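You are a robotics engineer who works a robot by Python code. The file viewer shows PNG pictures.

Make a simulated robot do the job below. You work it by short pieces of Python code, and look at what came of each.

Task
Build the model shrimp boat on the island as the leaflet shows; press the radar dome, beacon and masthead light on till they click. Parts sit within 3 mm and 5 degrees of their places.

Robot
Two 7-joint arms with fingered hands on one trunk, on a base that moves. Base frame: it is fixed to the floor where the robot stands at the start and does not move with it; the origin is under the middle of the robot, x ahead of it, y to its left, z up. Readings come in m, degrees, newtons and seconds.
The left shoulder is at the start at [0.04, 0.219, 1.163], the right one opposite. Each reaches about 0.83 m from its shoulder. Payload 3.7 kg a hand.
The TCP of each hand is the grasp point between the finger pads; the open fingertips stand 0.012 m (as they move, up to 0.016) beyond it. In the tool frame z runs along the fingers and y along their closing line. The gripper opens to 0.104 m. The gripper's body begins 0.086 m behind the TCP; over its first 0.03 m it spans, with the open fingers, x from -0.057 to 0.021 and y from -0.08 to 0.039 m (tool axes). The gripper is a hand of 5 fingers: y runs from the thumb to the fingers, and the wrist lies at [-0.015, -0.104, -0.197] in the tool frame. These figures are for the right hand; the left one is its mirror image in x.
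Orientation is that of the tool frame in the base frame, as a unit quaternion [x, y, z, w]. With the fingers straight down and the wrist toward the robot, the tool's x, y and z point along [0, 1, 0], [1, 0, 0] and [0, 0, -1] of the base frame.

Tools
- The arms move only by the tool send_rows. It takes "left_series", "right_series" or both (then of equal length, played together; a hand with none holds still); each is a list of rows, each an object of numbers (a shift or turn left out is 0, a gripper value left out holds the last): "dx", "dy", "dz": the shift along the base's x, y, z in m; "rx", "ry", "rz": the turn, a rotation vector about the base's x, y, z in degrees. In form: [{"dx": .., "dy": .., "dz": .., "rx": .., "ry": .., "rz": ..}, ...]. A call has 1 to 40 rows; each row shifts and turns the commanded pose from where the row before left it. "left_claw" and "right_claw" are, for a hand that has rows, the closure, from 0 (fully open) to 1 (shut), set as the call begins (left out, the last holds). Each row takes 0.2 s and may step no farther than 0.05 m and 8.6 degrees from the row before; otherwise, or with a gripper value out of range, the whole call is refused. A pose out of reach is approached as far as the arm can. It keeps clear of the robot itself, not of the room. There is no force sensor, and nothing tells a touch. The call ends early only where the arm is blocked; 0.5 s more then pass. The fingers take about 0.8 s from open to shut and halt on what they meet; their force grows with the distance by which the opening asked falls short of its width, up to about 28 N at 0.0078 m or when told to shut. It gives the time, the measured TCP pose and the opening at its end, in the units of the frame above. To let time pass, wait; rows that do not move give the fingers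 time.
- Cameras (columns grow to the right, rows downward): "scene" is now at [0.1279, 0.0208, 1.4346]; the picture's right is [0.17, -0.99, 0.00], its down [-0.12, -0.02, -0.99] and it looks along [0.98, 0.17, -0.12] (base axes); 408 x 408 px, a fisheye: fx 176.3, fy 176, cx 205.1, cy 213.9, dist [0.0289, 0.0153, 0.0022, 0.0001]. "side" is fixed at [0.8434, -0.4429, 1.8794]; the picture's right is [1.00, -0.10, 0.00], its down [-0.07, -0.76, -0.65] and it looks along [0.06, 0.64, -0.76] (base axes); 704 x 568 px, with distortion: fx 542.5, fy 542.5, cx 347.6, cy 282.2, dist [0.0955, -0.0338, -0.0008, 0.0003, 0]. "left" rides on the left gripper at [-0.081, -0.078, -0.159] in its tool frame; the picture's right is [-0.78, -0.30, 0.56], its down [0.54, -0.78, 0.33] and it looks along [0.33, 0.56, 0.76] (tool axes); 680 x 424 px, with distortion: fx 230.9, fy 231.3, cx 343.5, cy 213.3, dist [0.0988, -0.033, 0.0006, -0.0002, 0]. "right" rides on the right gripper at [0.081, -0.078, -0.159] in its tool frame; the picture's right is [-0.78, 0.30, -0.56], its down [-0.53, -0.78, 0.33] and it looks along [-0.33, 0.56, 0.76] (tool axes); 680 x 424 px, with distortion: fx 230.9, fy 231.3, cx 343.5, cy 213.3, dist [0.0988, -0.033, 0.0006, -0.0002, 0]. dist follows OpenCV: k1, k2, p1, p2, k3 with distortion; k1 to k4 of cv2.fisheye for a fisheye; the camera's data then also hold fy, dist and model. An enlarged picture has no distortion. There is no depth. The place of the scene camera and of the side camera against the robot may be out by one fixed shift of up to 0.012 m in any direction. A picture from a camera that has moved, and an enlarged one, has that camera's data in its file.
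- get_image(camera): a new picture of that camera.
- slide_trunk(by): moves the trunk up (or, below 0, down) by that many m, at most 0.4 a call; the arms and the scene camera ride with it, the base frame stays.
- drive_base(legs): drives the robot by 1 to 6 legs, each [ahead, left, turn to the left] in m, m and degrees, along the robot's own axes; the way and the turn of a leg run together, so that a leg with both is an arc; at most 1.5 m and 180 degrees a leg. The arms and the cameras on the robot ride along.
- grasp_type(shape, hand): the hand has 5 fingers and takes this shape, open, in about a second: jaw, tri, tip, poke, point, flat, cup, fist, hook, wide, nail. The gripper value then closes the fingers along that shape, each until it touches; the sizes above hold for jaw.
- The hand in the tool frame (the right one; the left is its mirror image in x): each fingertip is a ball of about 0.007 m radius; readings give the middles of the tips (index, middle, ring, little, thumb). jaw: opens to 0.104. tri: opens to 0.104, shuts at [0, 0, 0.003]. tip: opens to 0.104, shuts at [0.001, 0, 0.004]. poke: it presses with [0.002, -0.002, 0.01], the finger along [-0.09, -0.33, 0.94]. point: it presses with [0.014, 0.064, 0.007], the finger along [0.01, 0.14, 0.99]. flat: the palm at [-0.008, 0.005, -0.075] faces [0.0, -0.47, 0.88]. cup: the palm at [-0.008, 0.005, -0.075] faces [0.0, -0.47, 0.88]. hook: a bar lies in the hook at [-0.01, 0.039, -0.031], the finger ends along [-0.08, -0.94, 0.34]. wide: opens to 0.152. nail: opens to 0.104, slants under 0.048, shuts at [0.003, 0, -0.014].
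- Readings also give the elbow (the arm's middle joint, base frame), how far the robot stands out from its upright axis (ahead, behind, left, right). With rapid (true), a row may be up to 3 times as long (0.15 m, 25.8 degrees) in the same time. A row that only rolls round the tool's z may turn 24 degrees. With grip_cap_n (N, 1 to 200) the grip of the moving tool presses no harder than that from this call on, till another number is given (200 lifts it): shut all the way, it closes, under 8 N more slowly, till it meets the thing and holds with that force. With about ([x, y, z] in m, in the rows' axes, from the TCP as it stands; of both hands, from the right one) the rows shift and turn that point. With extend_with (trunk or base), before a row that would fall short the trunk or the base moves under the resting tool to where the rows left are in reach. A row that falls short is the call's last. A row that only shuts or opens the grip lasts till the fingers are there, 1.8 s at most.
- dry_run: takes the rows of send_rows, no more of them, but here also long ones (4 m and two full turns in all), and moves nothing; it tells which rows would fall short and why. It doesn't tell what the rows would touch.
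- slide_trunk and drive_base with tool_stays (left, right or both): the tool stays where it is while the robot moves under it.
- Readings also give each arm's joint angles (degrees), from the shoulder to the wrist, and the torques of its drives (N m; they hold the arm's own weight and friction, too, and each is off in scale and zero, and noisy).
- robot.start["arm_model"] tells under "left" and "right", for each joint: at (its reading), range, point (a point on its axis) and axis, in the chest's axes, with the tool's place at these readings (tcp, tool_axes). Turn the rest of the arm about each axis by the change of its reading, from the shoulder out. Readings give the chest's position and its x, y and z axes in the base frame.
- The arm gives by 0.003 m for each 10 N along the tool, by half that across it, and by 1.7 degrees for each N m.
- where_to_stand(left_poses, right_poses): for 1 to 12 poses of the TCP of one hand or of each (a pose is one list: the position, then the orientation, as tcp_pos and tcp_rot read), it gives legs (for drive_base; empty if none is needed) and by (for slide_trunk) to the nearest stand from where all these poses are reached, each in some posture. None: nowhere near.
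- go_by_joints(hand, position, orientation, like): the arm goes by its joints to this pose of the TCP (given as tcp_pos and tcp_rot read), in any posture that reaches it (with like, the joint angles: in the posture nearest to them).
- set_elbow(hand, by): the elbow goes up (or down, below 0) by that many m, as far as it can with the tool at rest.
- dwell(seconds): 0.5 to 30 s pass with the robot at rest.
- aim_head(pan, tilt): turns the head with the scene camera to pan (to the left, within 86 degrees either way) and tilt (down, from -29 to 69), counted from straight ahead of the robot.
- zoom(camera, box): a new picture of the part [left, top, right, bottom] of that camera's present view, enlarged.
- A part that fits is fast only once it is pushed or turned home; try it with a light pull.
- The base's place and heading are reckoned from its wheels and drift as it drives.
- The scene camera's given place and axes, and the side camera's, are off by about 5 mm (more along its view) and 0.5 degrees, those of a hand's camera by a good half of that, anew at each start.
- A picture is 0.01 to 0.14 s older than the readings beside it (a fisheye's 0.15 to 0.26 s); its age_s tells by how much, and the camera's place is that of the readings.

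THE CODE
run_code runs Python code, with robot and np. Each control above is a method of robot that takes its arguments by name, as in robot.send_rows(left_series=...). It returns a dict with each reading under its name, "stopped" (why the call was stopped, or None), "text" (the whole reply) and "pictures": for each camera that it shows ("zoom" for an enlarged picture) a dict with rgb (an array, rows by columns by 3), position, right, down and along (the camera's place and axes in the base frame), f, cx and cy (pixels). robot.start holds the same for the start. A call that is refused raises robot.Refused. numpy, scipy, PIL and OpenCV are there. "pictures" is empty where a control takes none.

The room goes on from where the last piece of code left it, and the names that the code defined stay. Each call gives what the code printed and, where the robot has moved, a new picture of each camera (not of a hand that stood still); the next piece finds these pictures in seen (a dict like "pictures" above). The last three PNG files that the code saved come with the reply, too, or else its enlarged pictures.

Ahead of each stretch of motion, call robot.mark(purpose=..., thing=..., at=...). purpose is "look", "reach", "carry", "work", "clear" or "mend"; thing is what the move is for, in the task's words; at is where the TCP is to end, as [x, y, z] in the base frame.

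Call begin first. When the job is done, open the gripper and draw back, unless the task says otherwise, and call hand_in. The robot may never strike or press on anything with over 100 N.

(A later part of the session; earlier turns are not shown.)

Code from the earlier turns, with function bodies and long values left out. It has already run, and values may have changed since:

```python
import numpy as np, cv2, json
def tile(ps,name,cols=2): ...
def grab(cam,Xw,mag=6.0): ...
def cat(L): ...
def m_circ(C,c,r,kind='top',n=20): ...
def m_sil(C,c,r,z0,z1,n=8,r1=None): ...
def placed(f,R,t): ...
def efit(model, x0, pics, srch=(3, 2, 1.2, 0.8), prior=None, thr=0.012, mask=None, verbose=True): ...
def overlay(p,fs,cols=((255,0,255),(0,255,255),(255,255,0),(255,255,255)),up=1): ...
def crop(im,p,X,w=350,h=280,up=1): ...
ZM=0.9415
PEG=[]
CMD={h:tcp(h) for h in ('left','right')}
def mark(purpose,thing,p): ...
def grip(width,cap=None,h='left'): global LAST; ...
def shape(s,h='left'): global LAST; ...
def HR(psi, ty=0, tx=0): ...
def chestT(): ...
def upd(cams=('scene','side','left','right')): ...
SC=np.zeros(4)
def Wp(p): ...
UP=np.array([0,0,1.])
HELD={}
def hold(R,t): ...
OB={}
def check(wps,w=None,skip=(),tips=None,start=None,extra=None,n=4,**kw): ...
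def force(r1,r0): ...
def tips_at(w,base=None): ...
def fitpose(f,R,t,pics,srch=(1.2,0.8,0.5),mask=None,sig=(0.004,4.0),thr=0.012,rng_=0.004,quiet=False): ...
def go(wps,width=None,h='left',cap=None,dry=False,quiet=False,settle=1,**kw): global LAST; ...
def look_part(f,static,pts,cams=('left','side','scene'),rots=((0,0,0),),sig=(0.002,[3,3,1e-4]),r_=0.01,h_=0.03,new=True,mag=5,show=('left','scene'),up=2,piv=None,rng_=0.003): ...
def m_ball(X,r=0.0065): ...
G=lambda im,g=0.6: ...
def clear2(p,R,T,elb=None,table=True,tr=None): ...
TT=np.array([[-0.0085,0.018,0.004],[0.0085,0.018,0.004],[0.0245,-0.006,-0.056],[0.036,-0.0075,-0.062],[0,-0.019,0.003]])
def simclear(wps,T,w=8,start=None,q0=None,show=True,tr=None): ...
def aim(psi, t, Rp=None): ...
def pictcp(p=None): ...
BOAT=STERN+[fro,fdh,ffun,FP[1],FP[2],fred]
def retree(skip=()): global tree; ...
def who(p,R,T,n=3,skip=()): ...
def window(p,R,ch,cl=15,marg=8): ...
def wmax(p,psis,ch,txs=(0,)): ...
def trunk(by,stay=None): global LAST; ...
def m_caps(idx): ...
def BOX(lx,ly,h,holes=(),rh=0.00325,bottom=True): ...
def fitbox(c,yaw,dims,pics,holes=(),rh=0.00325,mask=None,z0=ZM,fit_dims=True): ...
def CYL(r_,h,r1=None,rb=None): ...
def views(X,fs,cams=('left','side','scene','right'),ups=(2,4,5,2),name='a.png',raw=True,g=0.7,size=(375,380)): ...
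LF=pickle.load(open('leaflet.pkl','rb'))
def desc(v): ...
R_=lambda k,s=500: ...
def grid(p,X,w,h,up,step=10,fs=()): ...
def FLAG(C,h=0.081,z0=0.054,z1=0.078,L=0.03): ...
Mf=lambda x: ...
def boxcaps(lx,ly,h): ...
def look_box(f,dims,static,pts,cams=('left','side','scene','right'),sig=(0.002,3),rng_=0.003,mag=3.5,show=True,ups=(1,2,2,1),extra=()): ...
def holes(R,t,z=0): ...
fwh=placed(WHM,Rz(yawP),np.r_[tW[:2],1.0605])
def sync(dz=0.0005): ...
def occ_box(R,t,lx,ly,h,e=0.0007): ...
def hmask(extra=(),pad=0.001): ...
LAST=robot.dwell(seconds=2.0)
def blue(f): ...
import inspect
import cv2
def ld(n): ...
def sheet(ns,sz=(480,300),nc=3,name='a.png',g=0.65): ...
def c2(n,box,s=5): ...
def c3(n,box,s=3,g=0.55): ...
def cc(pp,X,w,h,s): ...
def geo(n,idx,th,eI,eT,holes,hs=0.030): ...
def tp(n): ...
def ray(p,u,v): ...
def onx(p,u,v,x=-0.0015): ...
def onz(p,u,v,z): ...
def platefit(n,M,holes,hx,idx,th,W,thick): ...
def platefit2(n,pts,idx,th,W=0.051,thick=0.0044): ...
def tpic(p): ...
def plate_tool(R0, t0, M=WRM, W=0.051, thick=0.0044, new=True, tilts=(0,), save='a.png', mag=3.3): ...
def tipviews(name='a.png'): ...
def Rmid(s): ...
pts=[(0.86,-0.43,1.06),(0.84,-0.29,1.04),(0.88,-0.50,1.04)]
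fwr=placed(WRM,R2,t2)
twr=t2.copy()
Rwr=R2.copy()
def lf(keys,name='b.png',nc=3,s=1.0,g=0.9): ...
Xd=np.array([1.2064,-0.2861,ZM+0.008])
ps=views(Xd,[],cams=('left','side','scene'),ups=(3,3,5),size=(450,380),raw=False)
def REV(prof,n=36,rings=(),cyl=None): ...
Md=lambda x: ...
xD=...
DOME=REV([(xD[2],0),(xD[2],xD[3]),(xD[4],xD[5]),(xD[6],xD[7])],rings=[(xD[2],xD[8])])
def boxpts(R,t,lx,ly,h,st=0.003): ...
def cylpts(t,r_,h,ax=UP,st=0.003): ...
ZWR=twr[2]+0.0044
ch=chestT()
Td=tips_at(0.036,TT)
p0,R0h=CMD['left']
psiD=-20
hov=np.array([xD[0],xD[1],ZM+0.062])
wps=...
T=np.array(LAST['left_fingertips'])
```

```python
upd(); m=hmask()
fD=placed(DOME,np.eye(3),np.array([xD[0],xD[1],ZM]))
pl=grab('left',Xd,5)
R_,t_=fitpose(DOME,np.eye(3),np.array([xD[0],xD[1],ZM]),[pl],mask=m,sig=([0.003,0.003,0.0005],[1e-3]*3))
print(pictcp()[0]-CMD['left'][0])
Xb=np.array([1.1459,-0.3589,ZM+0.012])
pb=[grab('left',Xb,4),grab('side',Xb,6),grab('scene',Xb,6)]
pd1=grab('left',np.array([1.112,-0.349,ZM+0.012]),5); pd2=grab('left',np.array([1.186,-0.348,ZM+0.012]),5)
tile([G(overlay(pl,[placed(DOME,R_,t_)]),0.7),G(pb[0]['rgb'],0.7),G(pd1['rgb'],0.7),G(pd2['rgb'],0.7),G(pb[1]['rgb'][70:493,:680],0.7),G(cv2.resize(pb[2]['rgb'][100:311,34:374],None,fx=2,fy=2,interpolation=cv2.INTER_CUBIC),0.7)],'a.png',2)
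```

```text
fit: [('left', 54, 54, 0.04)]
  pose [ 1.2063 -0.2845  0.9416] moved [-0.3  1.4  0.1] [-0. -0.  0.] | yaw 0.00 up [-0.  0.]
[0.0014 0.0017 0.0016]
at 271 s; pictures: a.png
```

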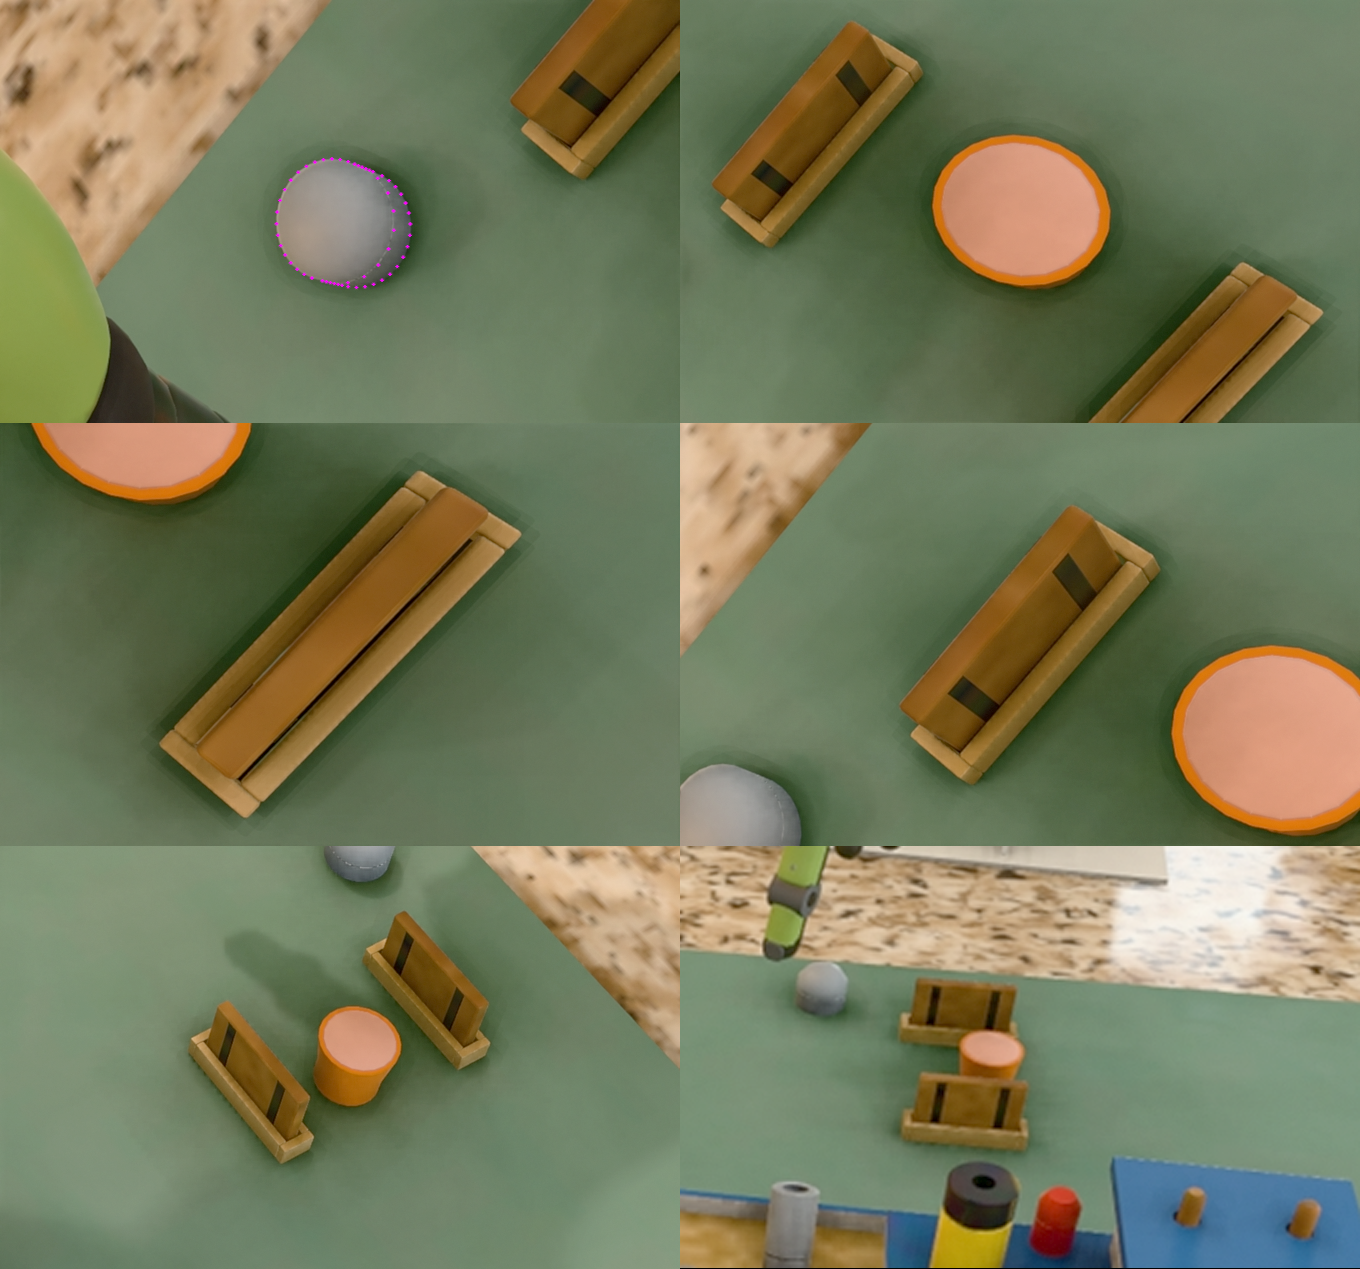

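```python
PICS_doors=dict(pb=pb,pd1=pd1,pd2=pd2,pl=pl)
def part_tool(M,R0,t0,new=True,mag=5,sig=(0.002,[3,3,1e-4]),save='b.png',rng_=0.003):
    # pose of a part in the tool frame from the hand camera alone
    if new: upd()
    pc,Rc_=pictcp(); p0=grab('left',pc+Rc_@t0-0.008*Rc_[:,2],mag); p=tpic(p0); hm=hmask(); q0=Wp(p0); mask=lambda pp,q,P,uv: hm(p0,q0,P@Rc_.T+pc,uv)
    R,t=fitpose(M,R0,t0,[p],mask=mask,sig=sig,rng_=rng_)
    Tt=np.array(LAST['left_fingertips'])*(1+SC[0]); print('  tips in part frame mm',[(1000*R.T@(P-t)).round(1).tolist() for P in Tt[[0,1,4]]])
    if save: tile([G(overlay(p,[placed(M,R,t),m_ball(Tt[0],0.0066),m_ball(Tt[1],0.0066),m_ball(Tt[4],0.0078)],up=2),0.7)],save,1)
    return R,t
Rg=HR(psiD); dome_c=t_-(pictcp()[0]-CMD['left'][0])
pg=dome_c-Rg@np.array([0.0003,0.0016,0])+[0,0,0.0125]; print(pg)
wps=[(pg+[0,0,0.025],Rg,0.008),(pg+[0,0,0.002],Rg,0.008)]
check(wps,tips=tips_at(0.036,TT),skip=('dome',))
mark('reach','radar dome',pg); r_h=LAST
go(wps,width=0.035,settle=2); print(LAST['left_fingertips'])
upd(); pc,Rc_=pictcp(); tD=np.array([xD[0],xD[1],ZM])
R2,t2=part_tool(DOME,Rc_.T,Rc_.T@(tD-pc),new=False,sig=([0.002,0.002,0.001],[1e-3]*3))
print('map',pc+Rc_@t2,'hand-cmd',pc-CMD['left'][0]); a=tipviews()
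```

```text
[ 1.2033 -0.286   0.9525]
  clearances mm (pose/9,capsule): [('door2_stand', 30, 8, 1), ('door2', 34, 8, 1), ('basB', 66, 8, 12), ('door1', 68, 8, 12)]
t 273.6 stopped None | tcp [ 1.2021 -0.2857  0.9547] err mm [-1.2  0.2  0.2] deg [ 0.34 -0.02  0.08] | w 0.0361 | q [78, 60, -86, 33, 88, -45, 7] elbow [ 0.843 -0.134  1.194] chest z 1.217
[[-0.008, 0.024, 0.0039], [0.0097, 0.0252, 0.0038], [0.0245, -0.0074, -0.0548], [0.037, -0.0079, -0.0613], [0.0002, -0.0264, 0.0031]]
  fit: [('left', 48, 50, 0.05)]
  pose [0.0007 0.0021 0.0136] moved [ 1.8 -0.4 -0.1] [ 0. -0.  0.] | yaw 70.11 up [0.34 0.11]
  tips in part frame mm [[17.3, -15.4, 9.7], [24.3, 0.6, 9.9], [-26.6, 9.1, 10.5]]
map [ 1.2068 -0.284   0.9416] hand-cmd [0.0013 0.002  0.0007]
at 274 s; pictures: scene, left, side, b.png, a.png
```

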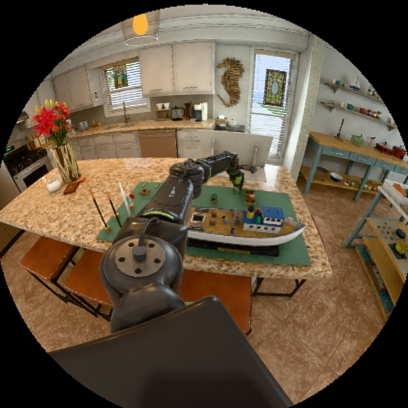

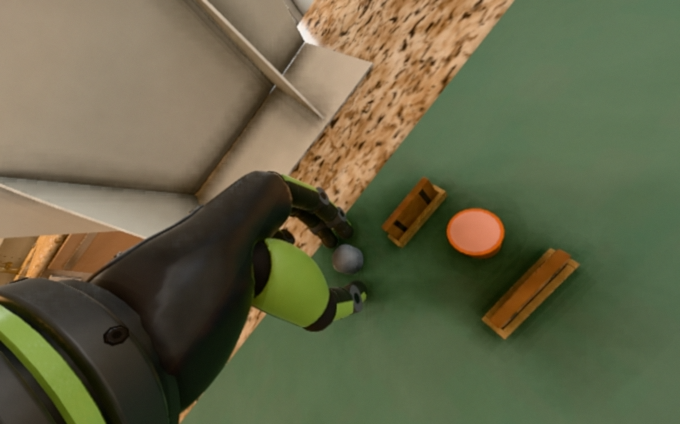

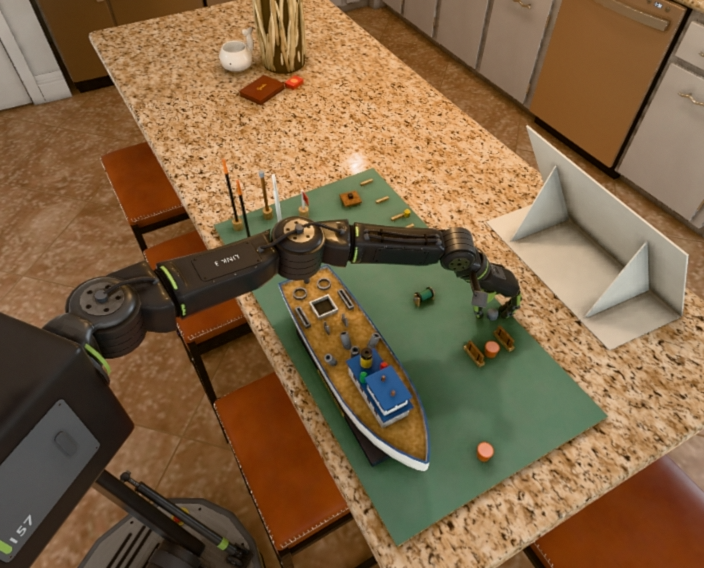

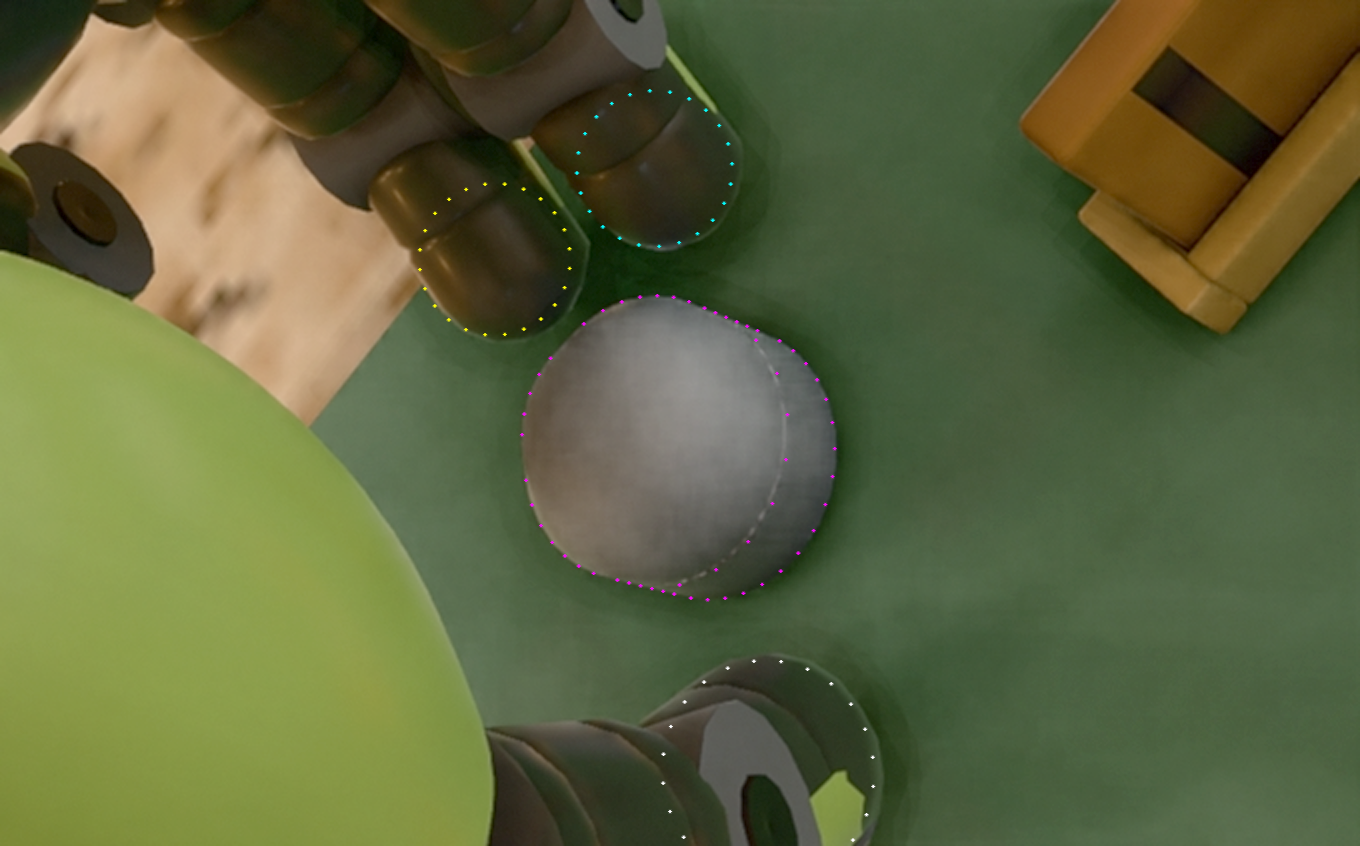

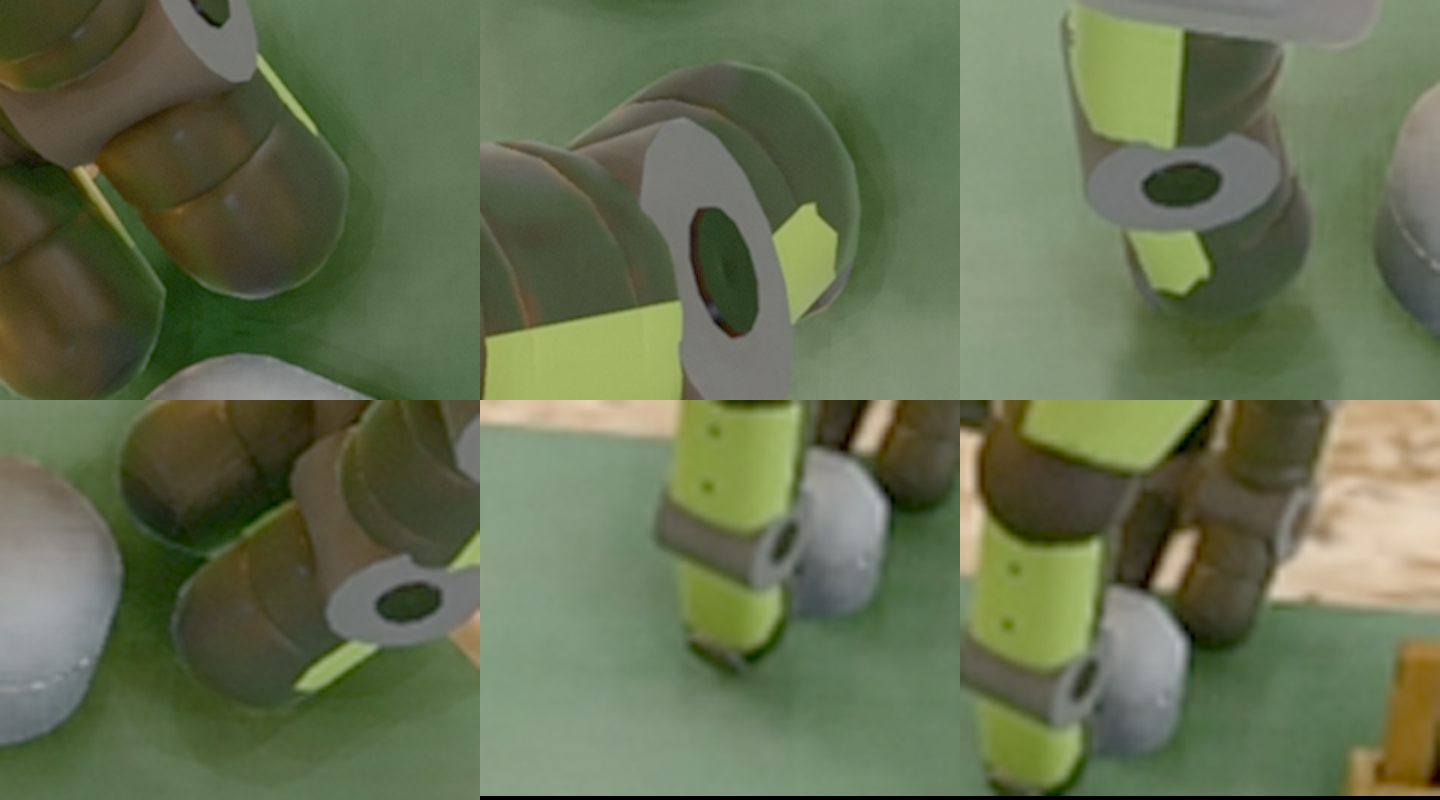

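```python
pg=CMD['left'][0]+Rg@np.array([0.0003,0.0004,0.0016])
go([(pg,Rg,0.002)],settle=0); grip(0.010,cap=5)
R2,t2=part_tool(DOME,R2,t2-[0.0003,0.0004,0.0016],sig=([0.002,0.002,0.001],[2,2,1e-3]))
```

```text
t 274.2 stopped None | tcp [ 1.2026 -0.2856  0.9523] err mm [-1.1  0.2 -0.6] deg [ 0.34 -0.02  0.08] | w 0.0361 | q [78, 60, -86, 33, 88, -45, 7] elbow [ 0.844 -0.136  1.192] chest z 1.217
t 275.3 stopped None | tcp [ 1.2038 -0.286   0.9529] err mm [ 0.  -0.2 -0. ] deg [ 0.34 -0.02  0.08] | w 0.0157 | q [78, 60, -86, 33, 88, -45, 7] elbow [ 0.844 -0.136  1.192] chest z 1.217
tips [[-0.0093, 0.013, 0.0037], [0.0086, 0.0135, 0.0039], [0.0254, -0.0078, -0.0595], [0.0363, -0.0084, -0.0658], [-0.001, -0.0148, 0.0036]]
  fit: [('left', 19, 19, 0.03)]
  pose [-0.     -0.0009  0.0111] moved [-0.4 -2.6 -0.9] [ 0.78 -1.41  0.  ] | yaw 70.12 up [1.75 0.89]
  tips in part frame mm [[9.5, -13.4, 7.4], [16.0, 3.0, 7.7], [-13.4, 3.6, 7.3]]
at 275 s; pictures: scene, left, side, b.png
```

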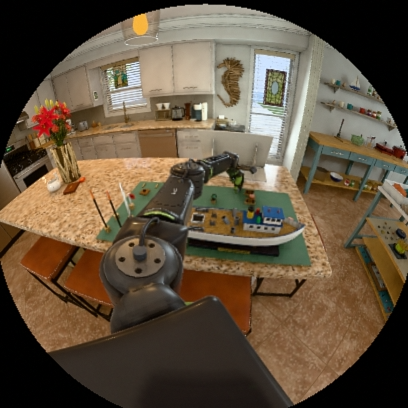

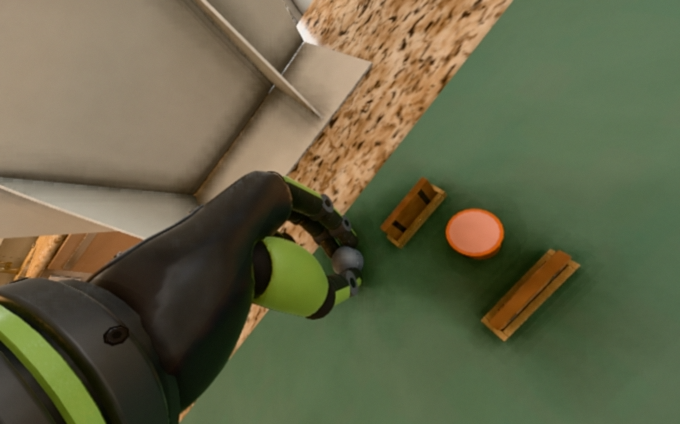

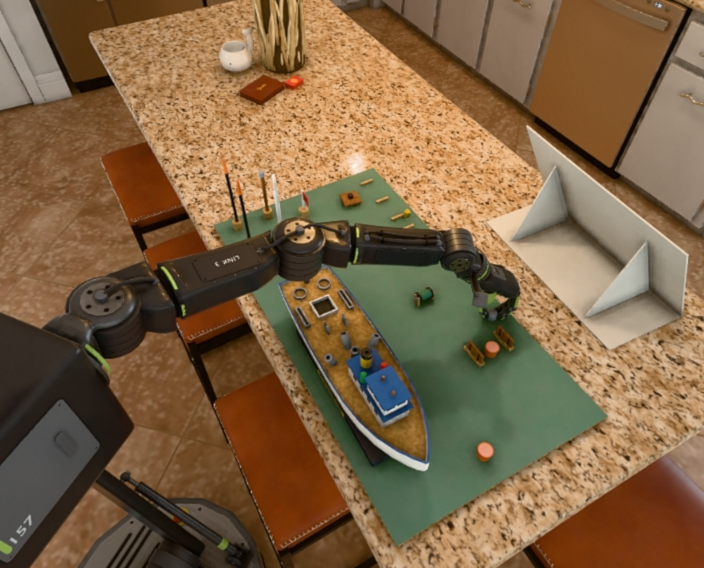

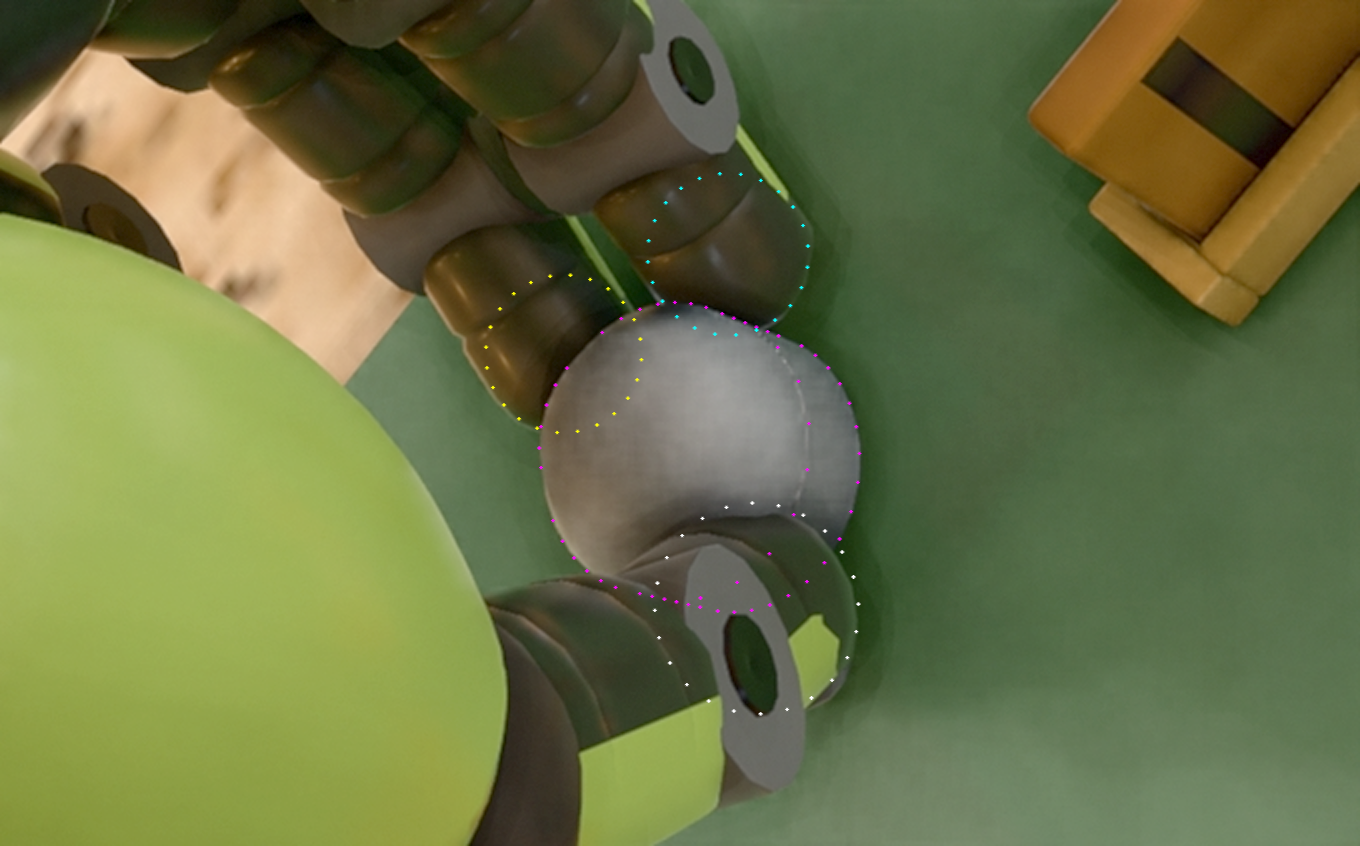

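```python
HELD['R']=Rg.T.copy(); HELD['t']=np.array([0.0002,-0.0004,0.0118])
ph,Rh=aim(psiD,[PEG[1][0],PEG[1][1],1.1007+0.005])
p0=CMD['left'][0]
wps=[(p0+[0,0,0.035],Rg,0.012),(np.array([1.10,-0.31,1.09]),Rg,0.045),(np.array([0.93,-0.365,1.14]),Rh,0.045),(ph+[0,0,0.014],Rh,0.025),(ph,Rh,0.008)]
T=np.array(LAST['left_fingertips']); ex=[((0,0,0.001),(0,0,0.0011),0.0114)]
check(wps,tips=T,extra=ex,skip=('dome',),n=6); simclear(wps,T,w=7.5)
if go(wps,dry=True):
    mark('carry','radar dome',ph); go(wps,settle=2); print(LAST['left_fingertips'])
    stat=BOAT+[fwh,fwr]
    R2,t2=look_part(DOME,stat,pts,r_=0.0114,h_=0.02,show=('left','side','scene'))
    print('dome - peg mm',(1000*(t2-np.array(PEG[1][:3]))).round(1))
```

```text
clearances mm (pose/51,capsule): [('peg2', 4, 50, 18), ('peg3', 13, 50, 1), ('wr', 14, 50, 18), ('wh', 20, 50, 18), ('door2_stand', 24, 0, 1), ('door2', 27, 3, 1)]
17 rows (hand,caps,forearm,table,joint): [(-5, 3, 93, 97, 31), (-5, 3, 98, 106, 31), (5, 3, 105, 117, 32), (20, 3, 116, 132, 38), (39, 1, 124, 157, 50), (71, 1, 134, 186, 56), (93, 1, 144, 215, 49), (115, 3, 149, 236, 43), (102, 11, 143, 249, 38), (84, 11, 143, 253, 33), (51, 11, 147, 256, 27), (36, 11, 154, 260, 23), (26, 11, 160, 262, 20), (20, 11, 162, 262, 19), (15, 11, 161, 262, 19), (11, 11, 160, 260, 19), (9, 11, 159, 259, 20)]
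  end q [102, 76, -85, 124, 65, -95, 76] elbow [ 0.82  -0.047  1.249] wrist [ 0.784 -0.331  1.315]
17 every row is in reach
t 279.9 stopped None | tcp [ 0.8786 -0.3797  1.1179] err mm [1.  0.  0.4] deg [ 0.34 -0.02  0.08] | w 0.014 | q [103, 76, -86, 124, 66, -95, 76] elbow [ 0.822 -0.051  1.25 ] chest z 1.2159
[[-0.0076, 0.013, 0.004], [0.0092, 0.0145, 0.0034], [0.0254, -0.0049, -0.064], [0.0375, -0.0066, -0.0682], [0.0005, -0.0148, 0.0033]]
  reg ('left', 85) inl 529/580 things seemed off by [-1.8  0.9 -0.4] rot [-0.04  0.06  0.05]
  reg ('scene', 85) inl 1054/1200 things seemed off by [-0.1  0.3  0.2] rot [-0.04  0.09 -0.  ]
  fit: [('left', 19, 20, 0.05), ('side', 21, 21, 0.12), ('scene', 29, 31, 0.13)]
  pose [ 0.8782 -0.379   1.1062] moved [0.9 0.4 0.5] [ 2.74  0.75 -0.  ] | yaw 0.02 up [ 0.75 -2.74]
dome - peg mm [0.9 0.4 5.5]
at 280 s; pictures: scene, left, side, a.png
```

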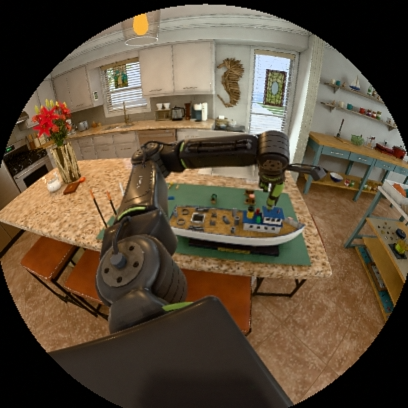

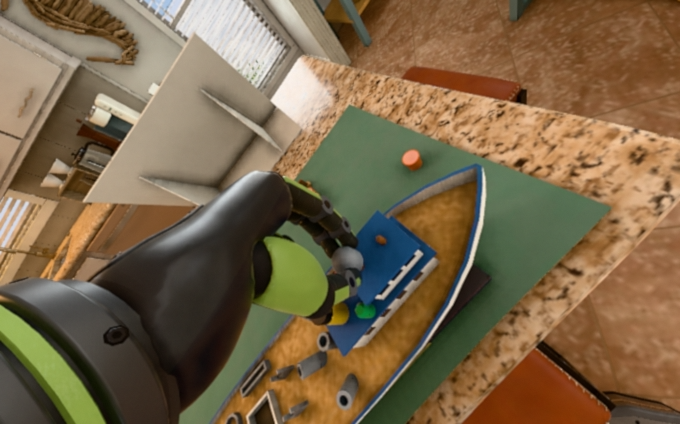

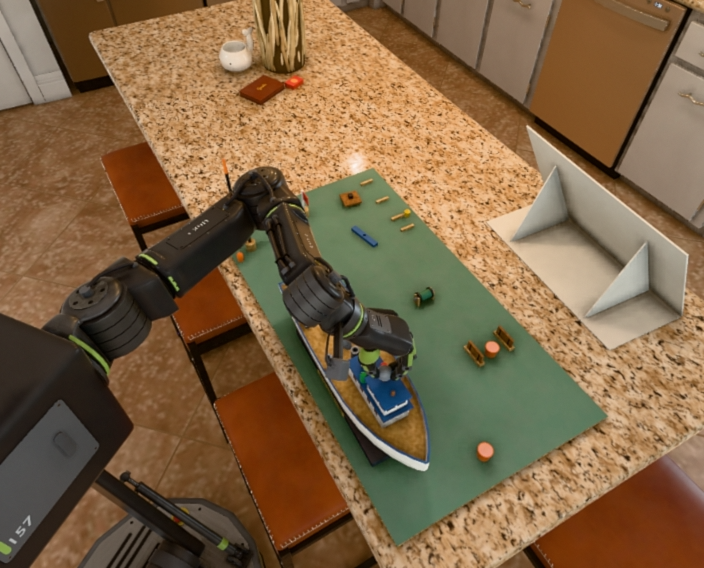

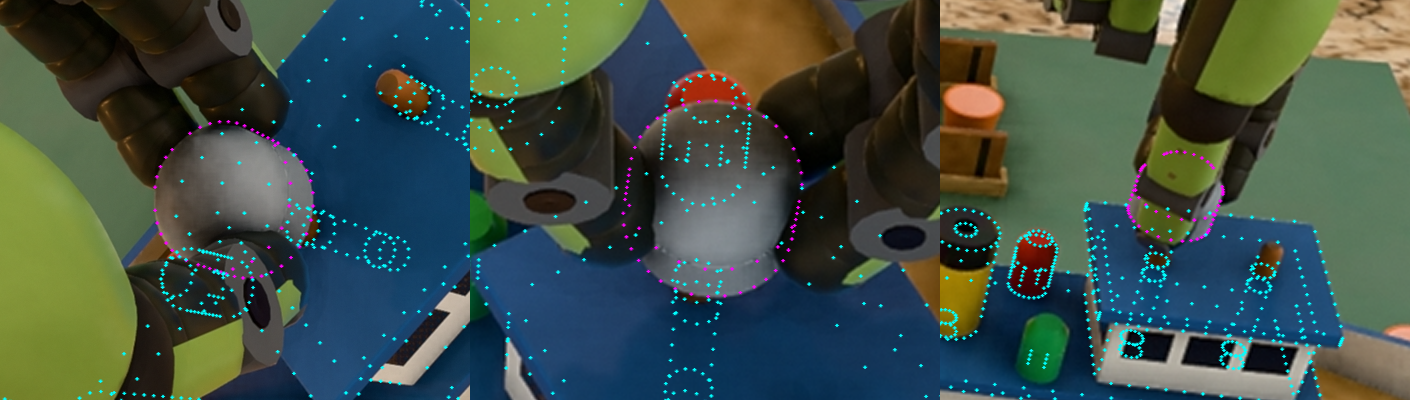

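```python
hold(R2,t2); r_h=LAST
ph,Rh=aim(psiD,[PEG[1][0],PEG[1][1],1.1007+0.002],Rp=(UP+0.3*(R2[:,2]-UP))/np.linalg.norm(UP+0.3*(R2[:,2]-UP)))
go([(ph,Rh,0.002),(ph+[0,0,-0.008],Rh,0.002)],settle=2,w=2); force(LAST,r_h); print(LAST['left_fingertips'])
R2,t2=look_part(DOME,stat,pts,r_=0.0114,h_=0.02,show=('left','side','scene'))
print('dome - peg mm',(1000*(t2-np.array(PEG[1][:3]))).round(1),'above roof',1000*(t2[2]-ZWR))
```

```text
t 282.0 stopped None | tcp [ 0.8762 -0.3794  1.1052] err mm [-0.4  0.3 -0.9] deg [ 0.43  0.07 -0.08] | w 0.014 | q [101, 77, -86, 126, 63, -92, 78] elbow [ 0.821 -0.044  1.245] chest z 1.2159
  dtorque [ 0.16  0.07 -0.21  0.16  0.22 -0.13 -0.04] force on hand ~ [ 0.8 -0.8 -0.3]
[[-0.0076, 0.013, 0.004], [0.0083, 0.0136, 0.0043], [0.0254, -0.0049, -0.064], [0.0375, -0.0066, -0.0682], [0.0005, -0.0148, 0.0033]]
  reg ('left', 86) inl 457/499 things seemed off by [-0.5  1.2  0.3] rot [ 0.02 -0.01 -0.04]
  reg ('scene', 86) inl 1028/1205 things seemed off by [0.  0.3 0.1] rot [-0.07  0.1  -0.02]
  fit: [('left', 20, 20, 0.05), ('side', 20, 21, 0.12), ('scene', 27, 30, 0.15)]
  pose [ 0.8766 -0.3791  1.0941] moved [-0.7  0.3 -0.6] [-0.18  0.69  0.  ] | yaw -0.00 up [ 0.92 -0.64]
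dome - peg mm [-0.7  0.3 -6.6] above roof 3.1576613825499145
at 282 s; pictures: scene, left, side, a.png
```

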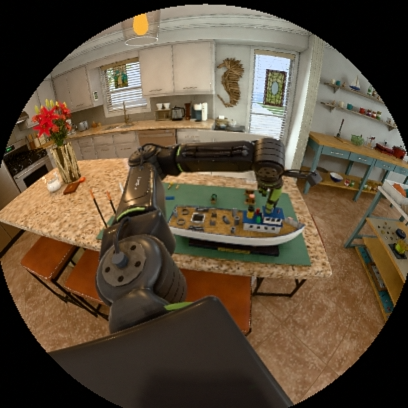

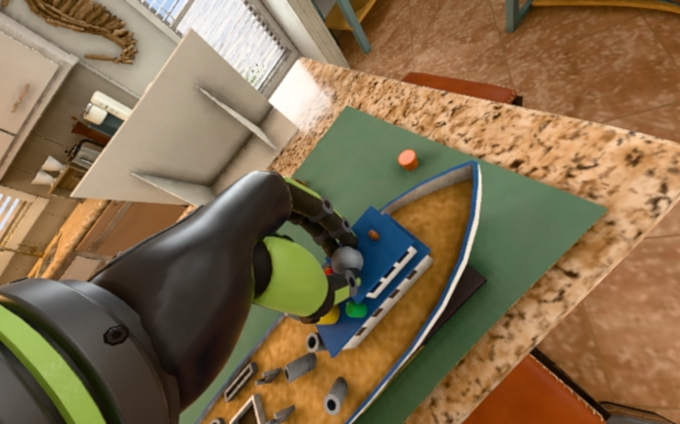

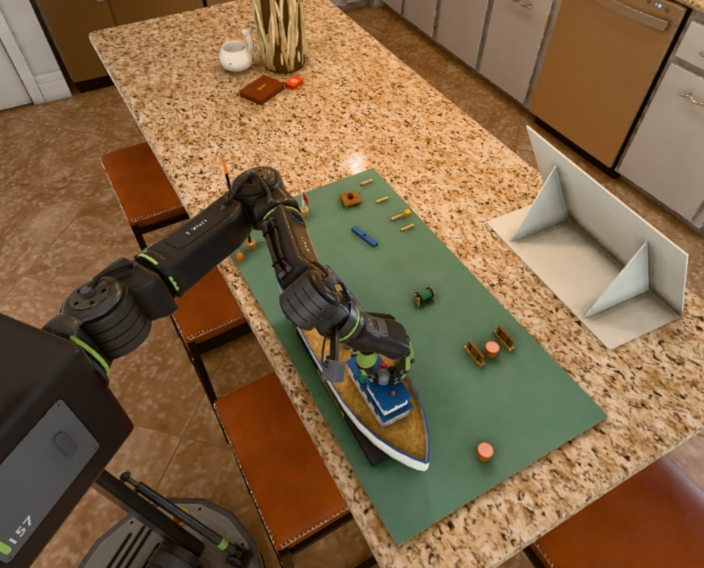

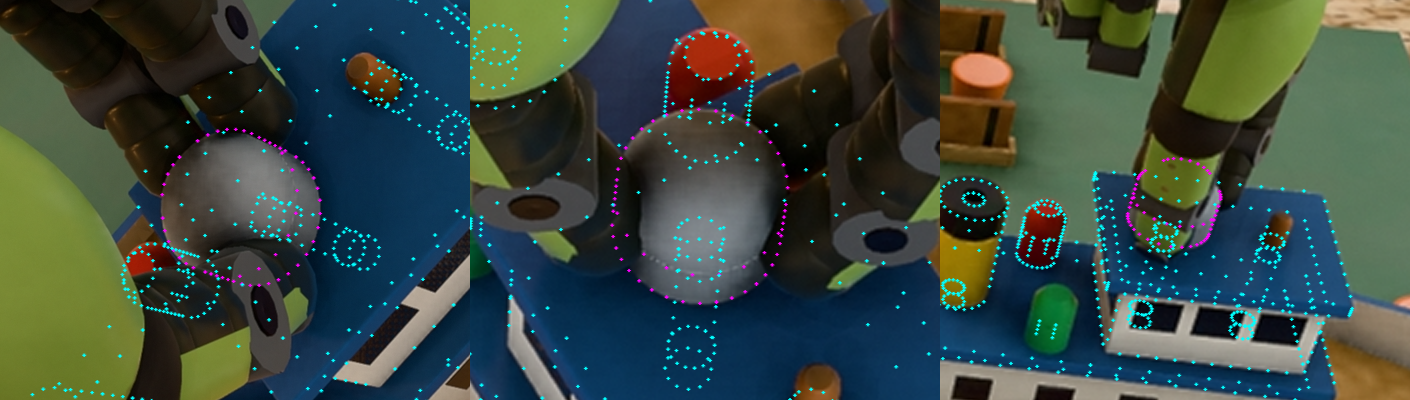

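```python
hold(R2,t2); r_h=LAST
p0,Rh=CMD['left']; pe=p0+[0.0005,-0.0002,-0.004]
mark('work','radar dome',pe)
go([(pe,Rh,0.0012)],settle=2); force(LAST,r_h); print(LAST['left_fingertips'])
R2,t2=look_part(DOME,stat,pts,r_=0.0114,h_=0.02,show=('left','side','scene'))
pc,Rc_=pictcp()
print('dome - peg mm',(1000*(t2-np.array(PEG[1][:3]))).round(1),'above roof',1000*(t2[2]-ZWR),'in tool',(1000*Rc_.T@(t2-pc)).round(1),'hand-cmd',(1000*(pc-CMD['left'][0])).round(1))
```

```text
t 283.7 stopped None | tcp [ 0.8764 -0.3809  1.1025] err mm [-0.7 -1.   0.5] deg [ 0.32  0.02 -0.08] | w 0.0144 | q [101, 77, -86, 126, 63, -92, 78] elbow [ 0.821 -0.045  1.242] chest z 1.2161
  dtorque [-2.47  0.12 -1.75  0.15  0.38 -0.11 -0.02] force on hand ~ [-0.6  0.6  6. ]
[[-0.0076, 0.013, 0.004], [0.009, 0.0138, 0.0029], [0.0254, -0.0049, -0.064], [0.0375, -0.0066, -0.0682], [-0.0002, -0.013, 0.0016]]
  reg ('left', 87) inl 478/513 things seemed off by [ 0.8 -1.   0.4] rot [-0.03  0.04 -0.05]
  reg ('scene', 87) inl 1033/1204 things seemed off by [-0.2  0.4  0.2] rot [-0.07  0.11 -0.03]
  fit: [('left', 17, 17, 0.05), ('side', 20, 21, 0.09), ('scene', 29, 32, 0.19)]
  pose [ 0.8767 -0.3796  1.0935] moved [-0.4 -0.3  3.4] [ 0.86  2.07 -0.  ] | yaw 0.03 up [ 2.99 -1.5 ]
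dome - peg mm [-0.6 -0.2 -7.2] above roof 2.5136184449505716 in tool [ 0.8 -0.6 10.4] hand-cmd [-0.3 -0.3  1.8]
at 284 s; pictures: scene, side, a.png
```

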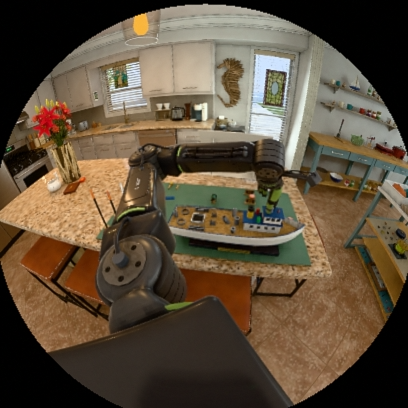

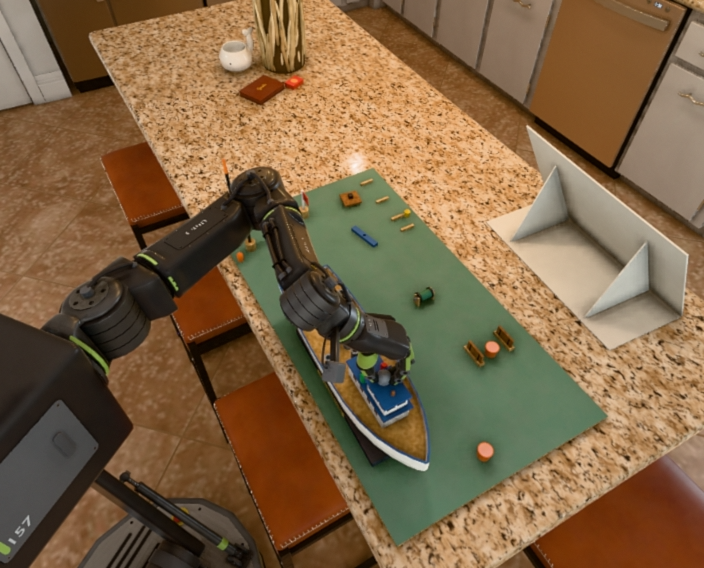

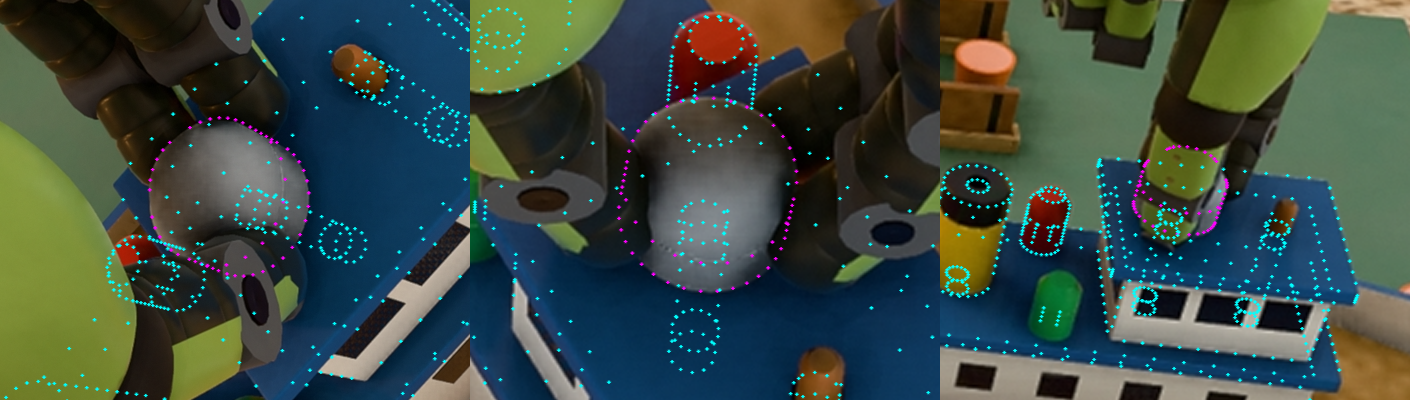

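```python
Rg=HR(psiD); off=pc-CMD['left'][0]; off[2]=0.0003
axD=np.array([PEG[1][0],PEG[1][1],t2[2]])
pp_=axD-Rg@np.array([0.0003,0.002,0])-off+[0,0,0.0237+0.0039+0.002]
print(pp_-CMD['left'][0])
mark('work','radar dome',pp_)
grip(0.029)
go([(CMD['left'][0]+[0,0,0.012],Rg,0.008),(pp_,Rg,0.008)],settle=0)
grip(0.0,cap=20)
upd(); pc,Rc_=pictcp()
HELD['R']=CMD['left'][1].T@np.eye(3); HELD['t']=CMD['left'][1].T@(axD-CMD['left'][0])
R2,t2=look_part(DOME,stat,pts,r_=0.0114,h_=0.02,show=('left','side','scene'),new=False)
pc,Rc_=pictcp()
print('dome - peg mm',(1000*(t2-np.array(PEG[1][:3]))).round(1),'above roof',1000*(t2[2]-ZWR),'in tool',(1000*Rc_.T@(t2-pc)).round(1),'hand-cmd',(1000*(pc-CMD['left'][0])).round(1))
```

```text
[-0.0015  0.0012  0.0207]
t 285.0 stopped None | tcp [ 0.8767 -0.38    1.1024] err mm [-0.4 -0.1  0.4] deg [0.32 0.02 0.08] | w 0.0329 | q [101, 77, -86, 126, 63, -92, 78] elbow [ 0.821 -0.045  1.242] chest z 1.2157
tips [[-0.0085, 0.0226, 0.004], [0.0093, 0.0235, 0.0037], [0.0243, -0.006, -0.057], [0.0364, -0.0071, -0.0626], [0.0001, -0.0227, 0.0015]]
t 286.3 stopped None | tcp [ 0.8745 -0.3801  1.1217] err mm [-1.1 -1.4 -1.1] deg [0.24 0.18 0.08] | w 0.0296 | q [103, 76, -84, 124, 66, -96, 76] elbow [ 0.825 -0.05   1.251] chest z 1.2157
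t 288.0 stopped None | tcp [ 0.876  -0.3781  1.1234] err mm [0.4 0.6 0.6] deg [0.29 0.08 0.08] | w 0.0002 | q [103, 76, -84, 124, 66, -96, 76] elbow [ 0.825 -0.05   1.251] chest z 1.2159
tips [[-0.0086, 0.0042, 0.0038], [0.0089, 0.005, 0.0034], [0.0252, -0.0069, -0.0578], [0.0373, -0.0079, -0.0643], [-0.0001, -0.0052, 0.0016]]
  reg ('left', 88) inl 565/671 things seemed off by [ 0.4  0.2 -0.5] rot [-0.03  0.18  0.14]
  reg ('scene', 88) inl 1073/1210 things seemed off by [0.2 0.6 0.2] rot [-0.1   0.14  0.04]
  fit: [('left', 33, 33, 0.14), ('side', 29, 32, 0.12), ('scene', 45, 48, 0.17)]
  pose [ 0.8775 -0.3792  1.093 ] moved [ 0.2  0.2 -0.5] [ 1.43 -7.55  0.  ] | yaw -0.09 up [-7.52 -1.43]
dome - peg mm [ 0.2  0.2 -7.7] above roof 2.059609785747041 in tool [-1.3  1.  30.2] hand-cmd [1.3 0.9 0.5]
at 288 s; pictures: scene, left, side, a.png
```

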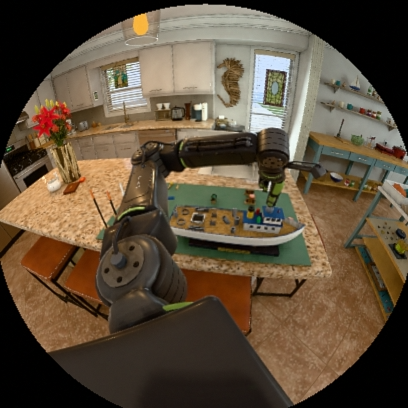

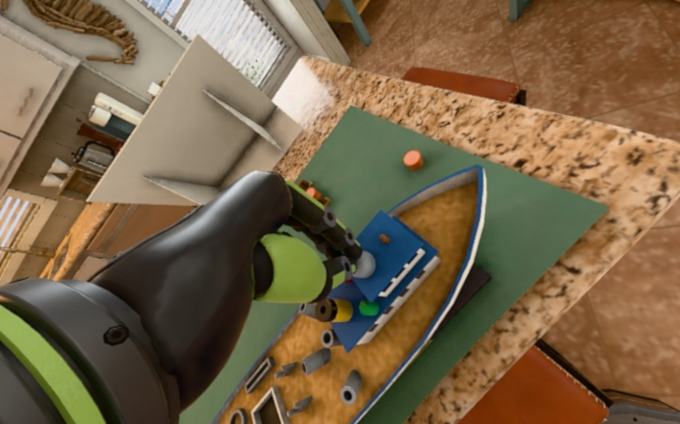

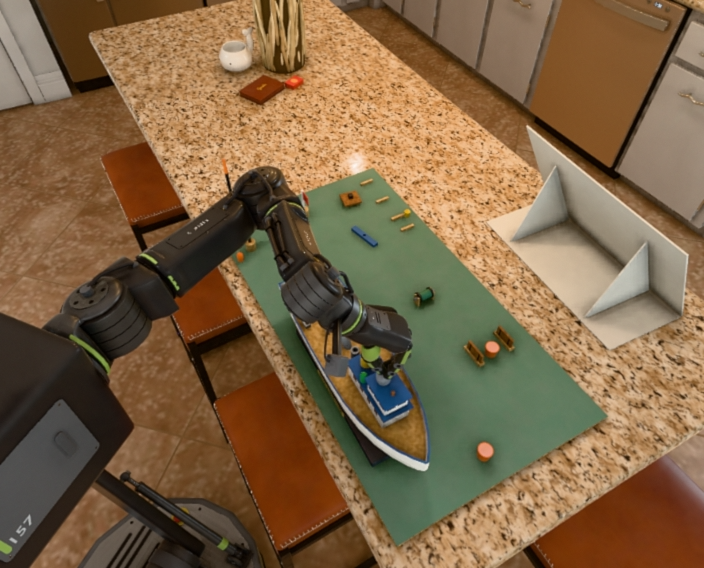

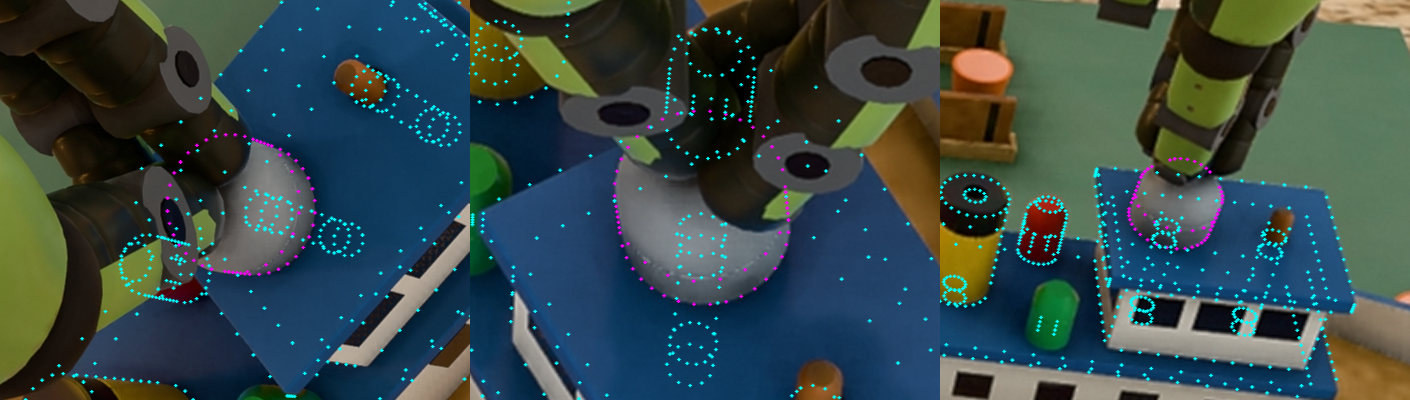

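```python
def seat(M,xy,zb,r_,h_,static,pts_,show=('left','side','scene'),cams=('left','side','scene'),new=True,z0=None,sig=(0.002,[4,4,1e-4])):
    Rh=CMD['left'][1]; X=np.array([xy[0],xy[1],zb if z0 is None else z0]); HELD['R']=Rh.T.copy(); HELD['t']=Rh.T@(X-CMD['left'][0])
    R2,t2=look_part(M,static,pts_,r_=r_,h_=h_,show=show,cams=cams,new=new,sig=sig); pc,Rc_=pictcp()
    print('  part - place mm',(1000*(t2-[xy[0],xy[1],zb])).round(1),'tilt',np.degrees(R2[:2,2]).round(1),'in tool',(1000*Rc_.T@(t2-pc)).round(1),'hand-cmd',(1000*(pc-CMD['left'][0])).round(1)); return R2,t2
r_h=LAST; p0=CMD['left'][0]; p1=p0+Rg@np.array([-0.0013,-0.001,0.001]); pe=p1+[0,0,-0.010]
mark('work','radar dome',pe)
go([(p1,Rg,0.002),(pe,Rg,0.002)],settle=2); force(LAST,r_h); print(LAST['left_fingertips'])
R2,t2=seat(DOME,PEG[1],ZWR,0.0114,0.02,stat,pts,z0=ZWR+0.001)
```

```text
t 290.3 stopped None | tcp [ 0.8773 -0.3784  1.1214] err mm [3.  1.2 9.6] deg [-0.16 -0.54  0.24] | w 0.0002 | q [102, 76, -84, 125, 65, -96, 77] elbow [ 0.825 -0.051  1.249] chest z 1.2163
  dtorque [-6.94 -1.25 -6.09  1.64  2.55  0.1  -0.07] force on hand ~ [ 3.1  3.4 18.3]
[[-0.0086, 0.0042, 0.0038], [0.0089, 0.005, 0.0034], [0.0243, -0.0063, -0.0605], [0.0373, -0.0079, -0.065], [0.0011, -0.0021, 0.0019]]
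  reg ('left', 89) inl 554/695 things seemed off by [ 0.3 -0.2  0.6] rot [-0.    0.    0.03]
  reg ('scene', 89) inl 1061/1207 things seemed off by [-1.1  0.2  0.7] rot [-0.07  0.08 -0.  ]
  fit: [('left', 36, 37, 0.1), ('side', 21, 35, 0.19), ('scene', 44, 47, 0.09)]
  pose [ 0.8771 -0.3791  1.092 ] moved [-0.2  0.3  0.1] [ 1.45 -3.    0.  ] | yaw -0.04 up [-3.   -1.45]
  part - place mm [-0.2  0.3  1.1] tilt [-3.  -1.4] in tool [-1.6  0.1 29.8] hand-cmd [ 2.9  2.2 10.1]
at 290 s; pictures: scene, side, a.png
```

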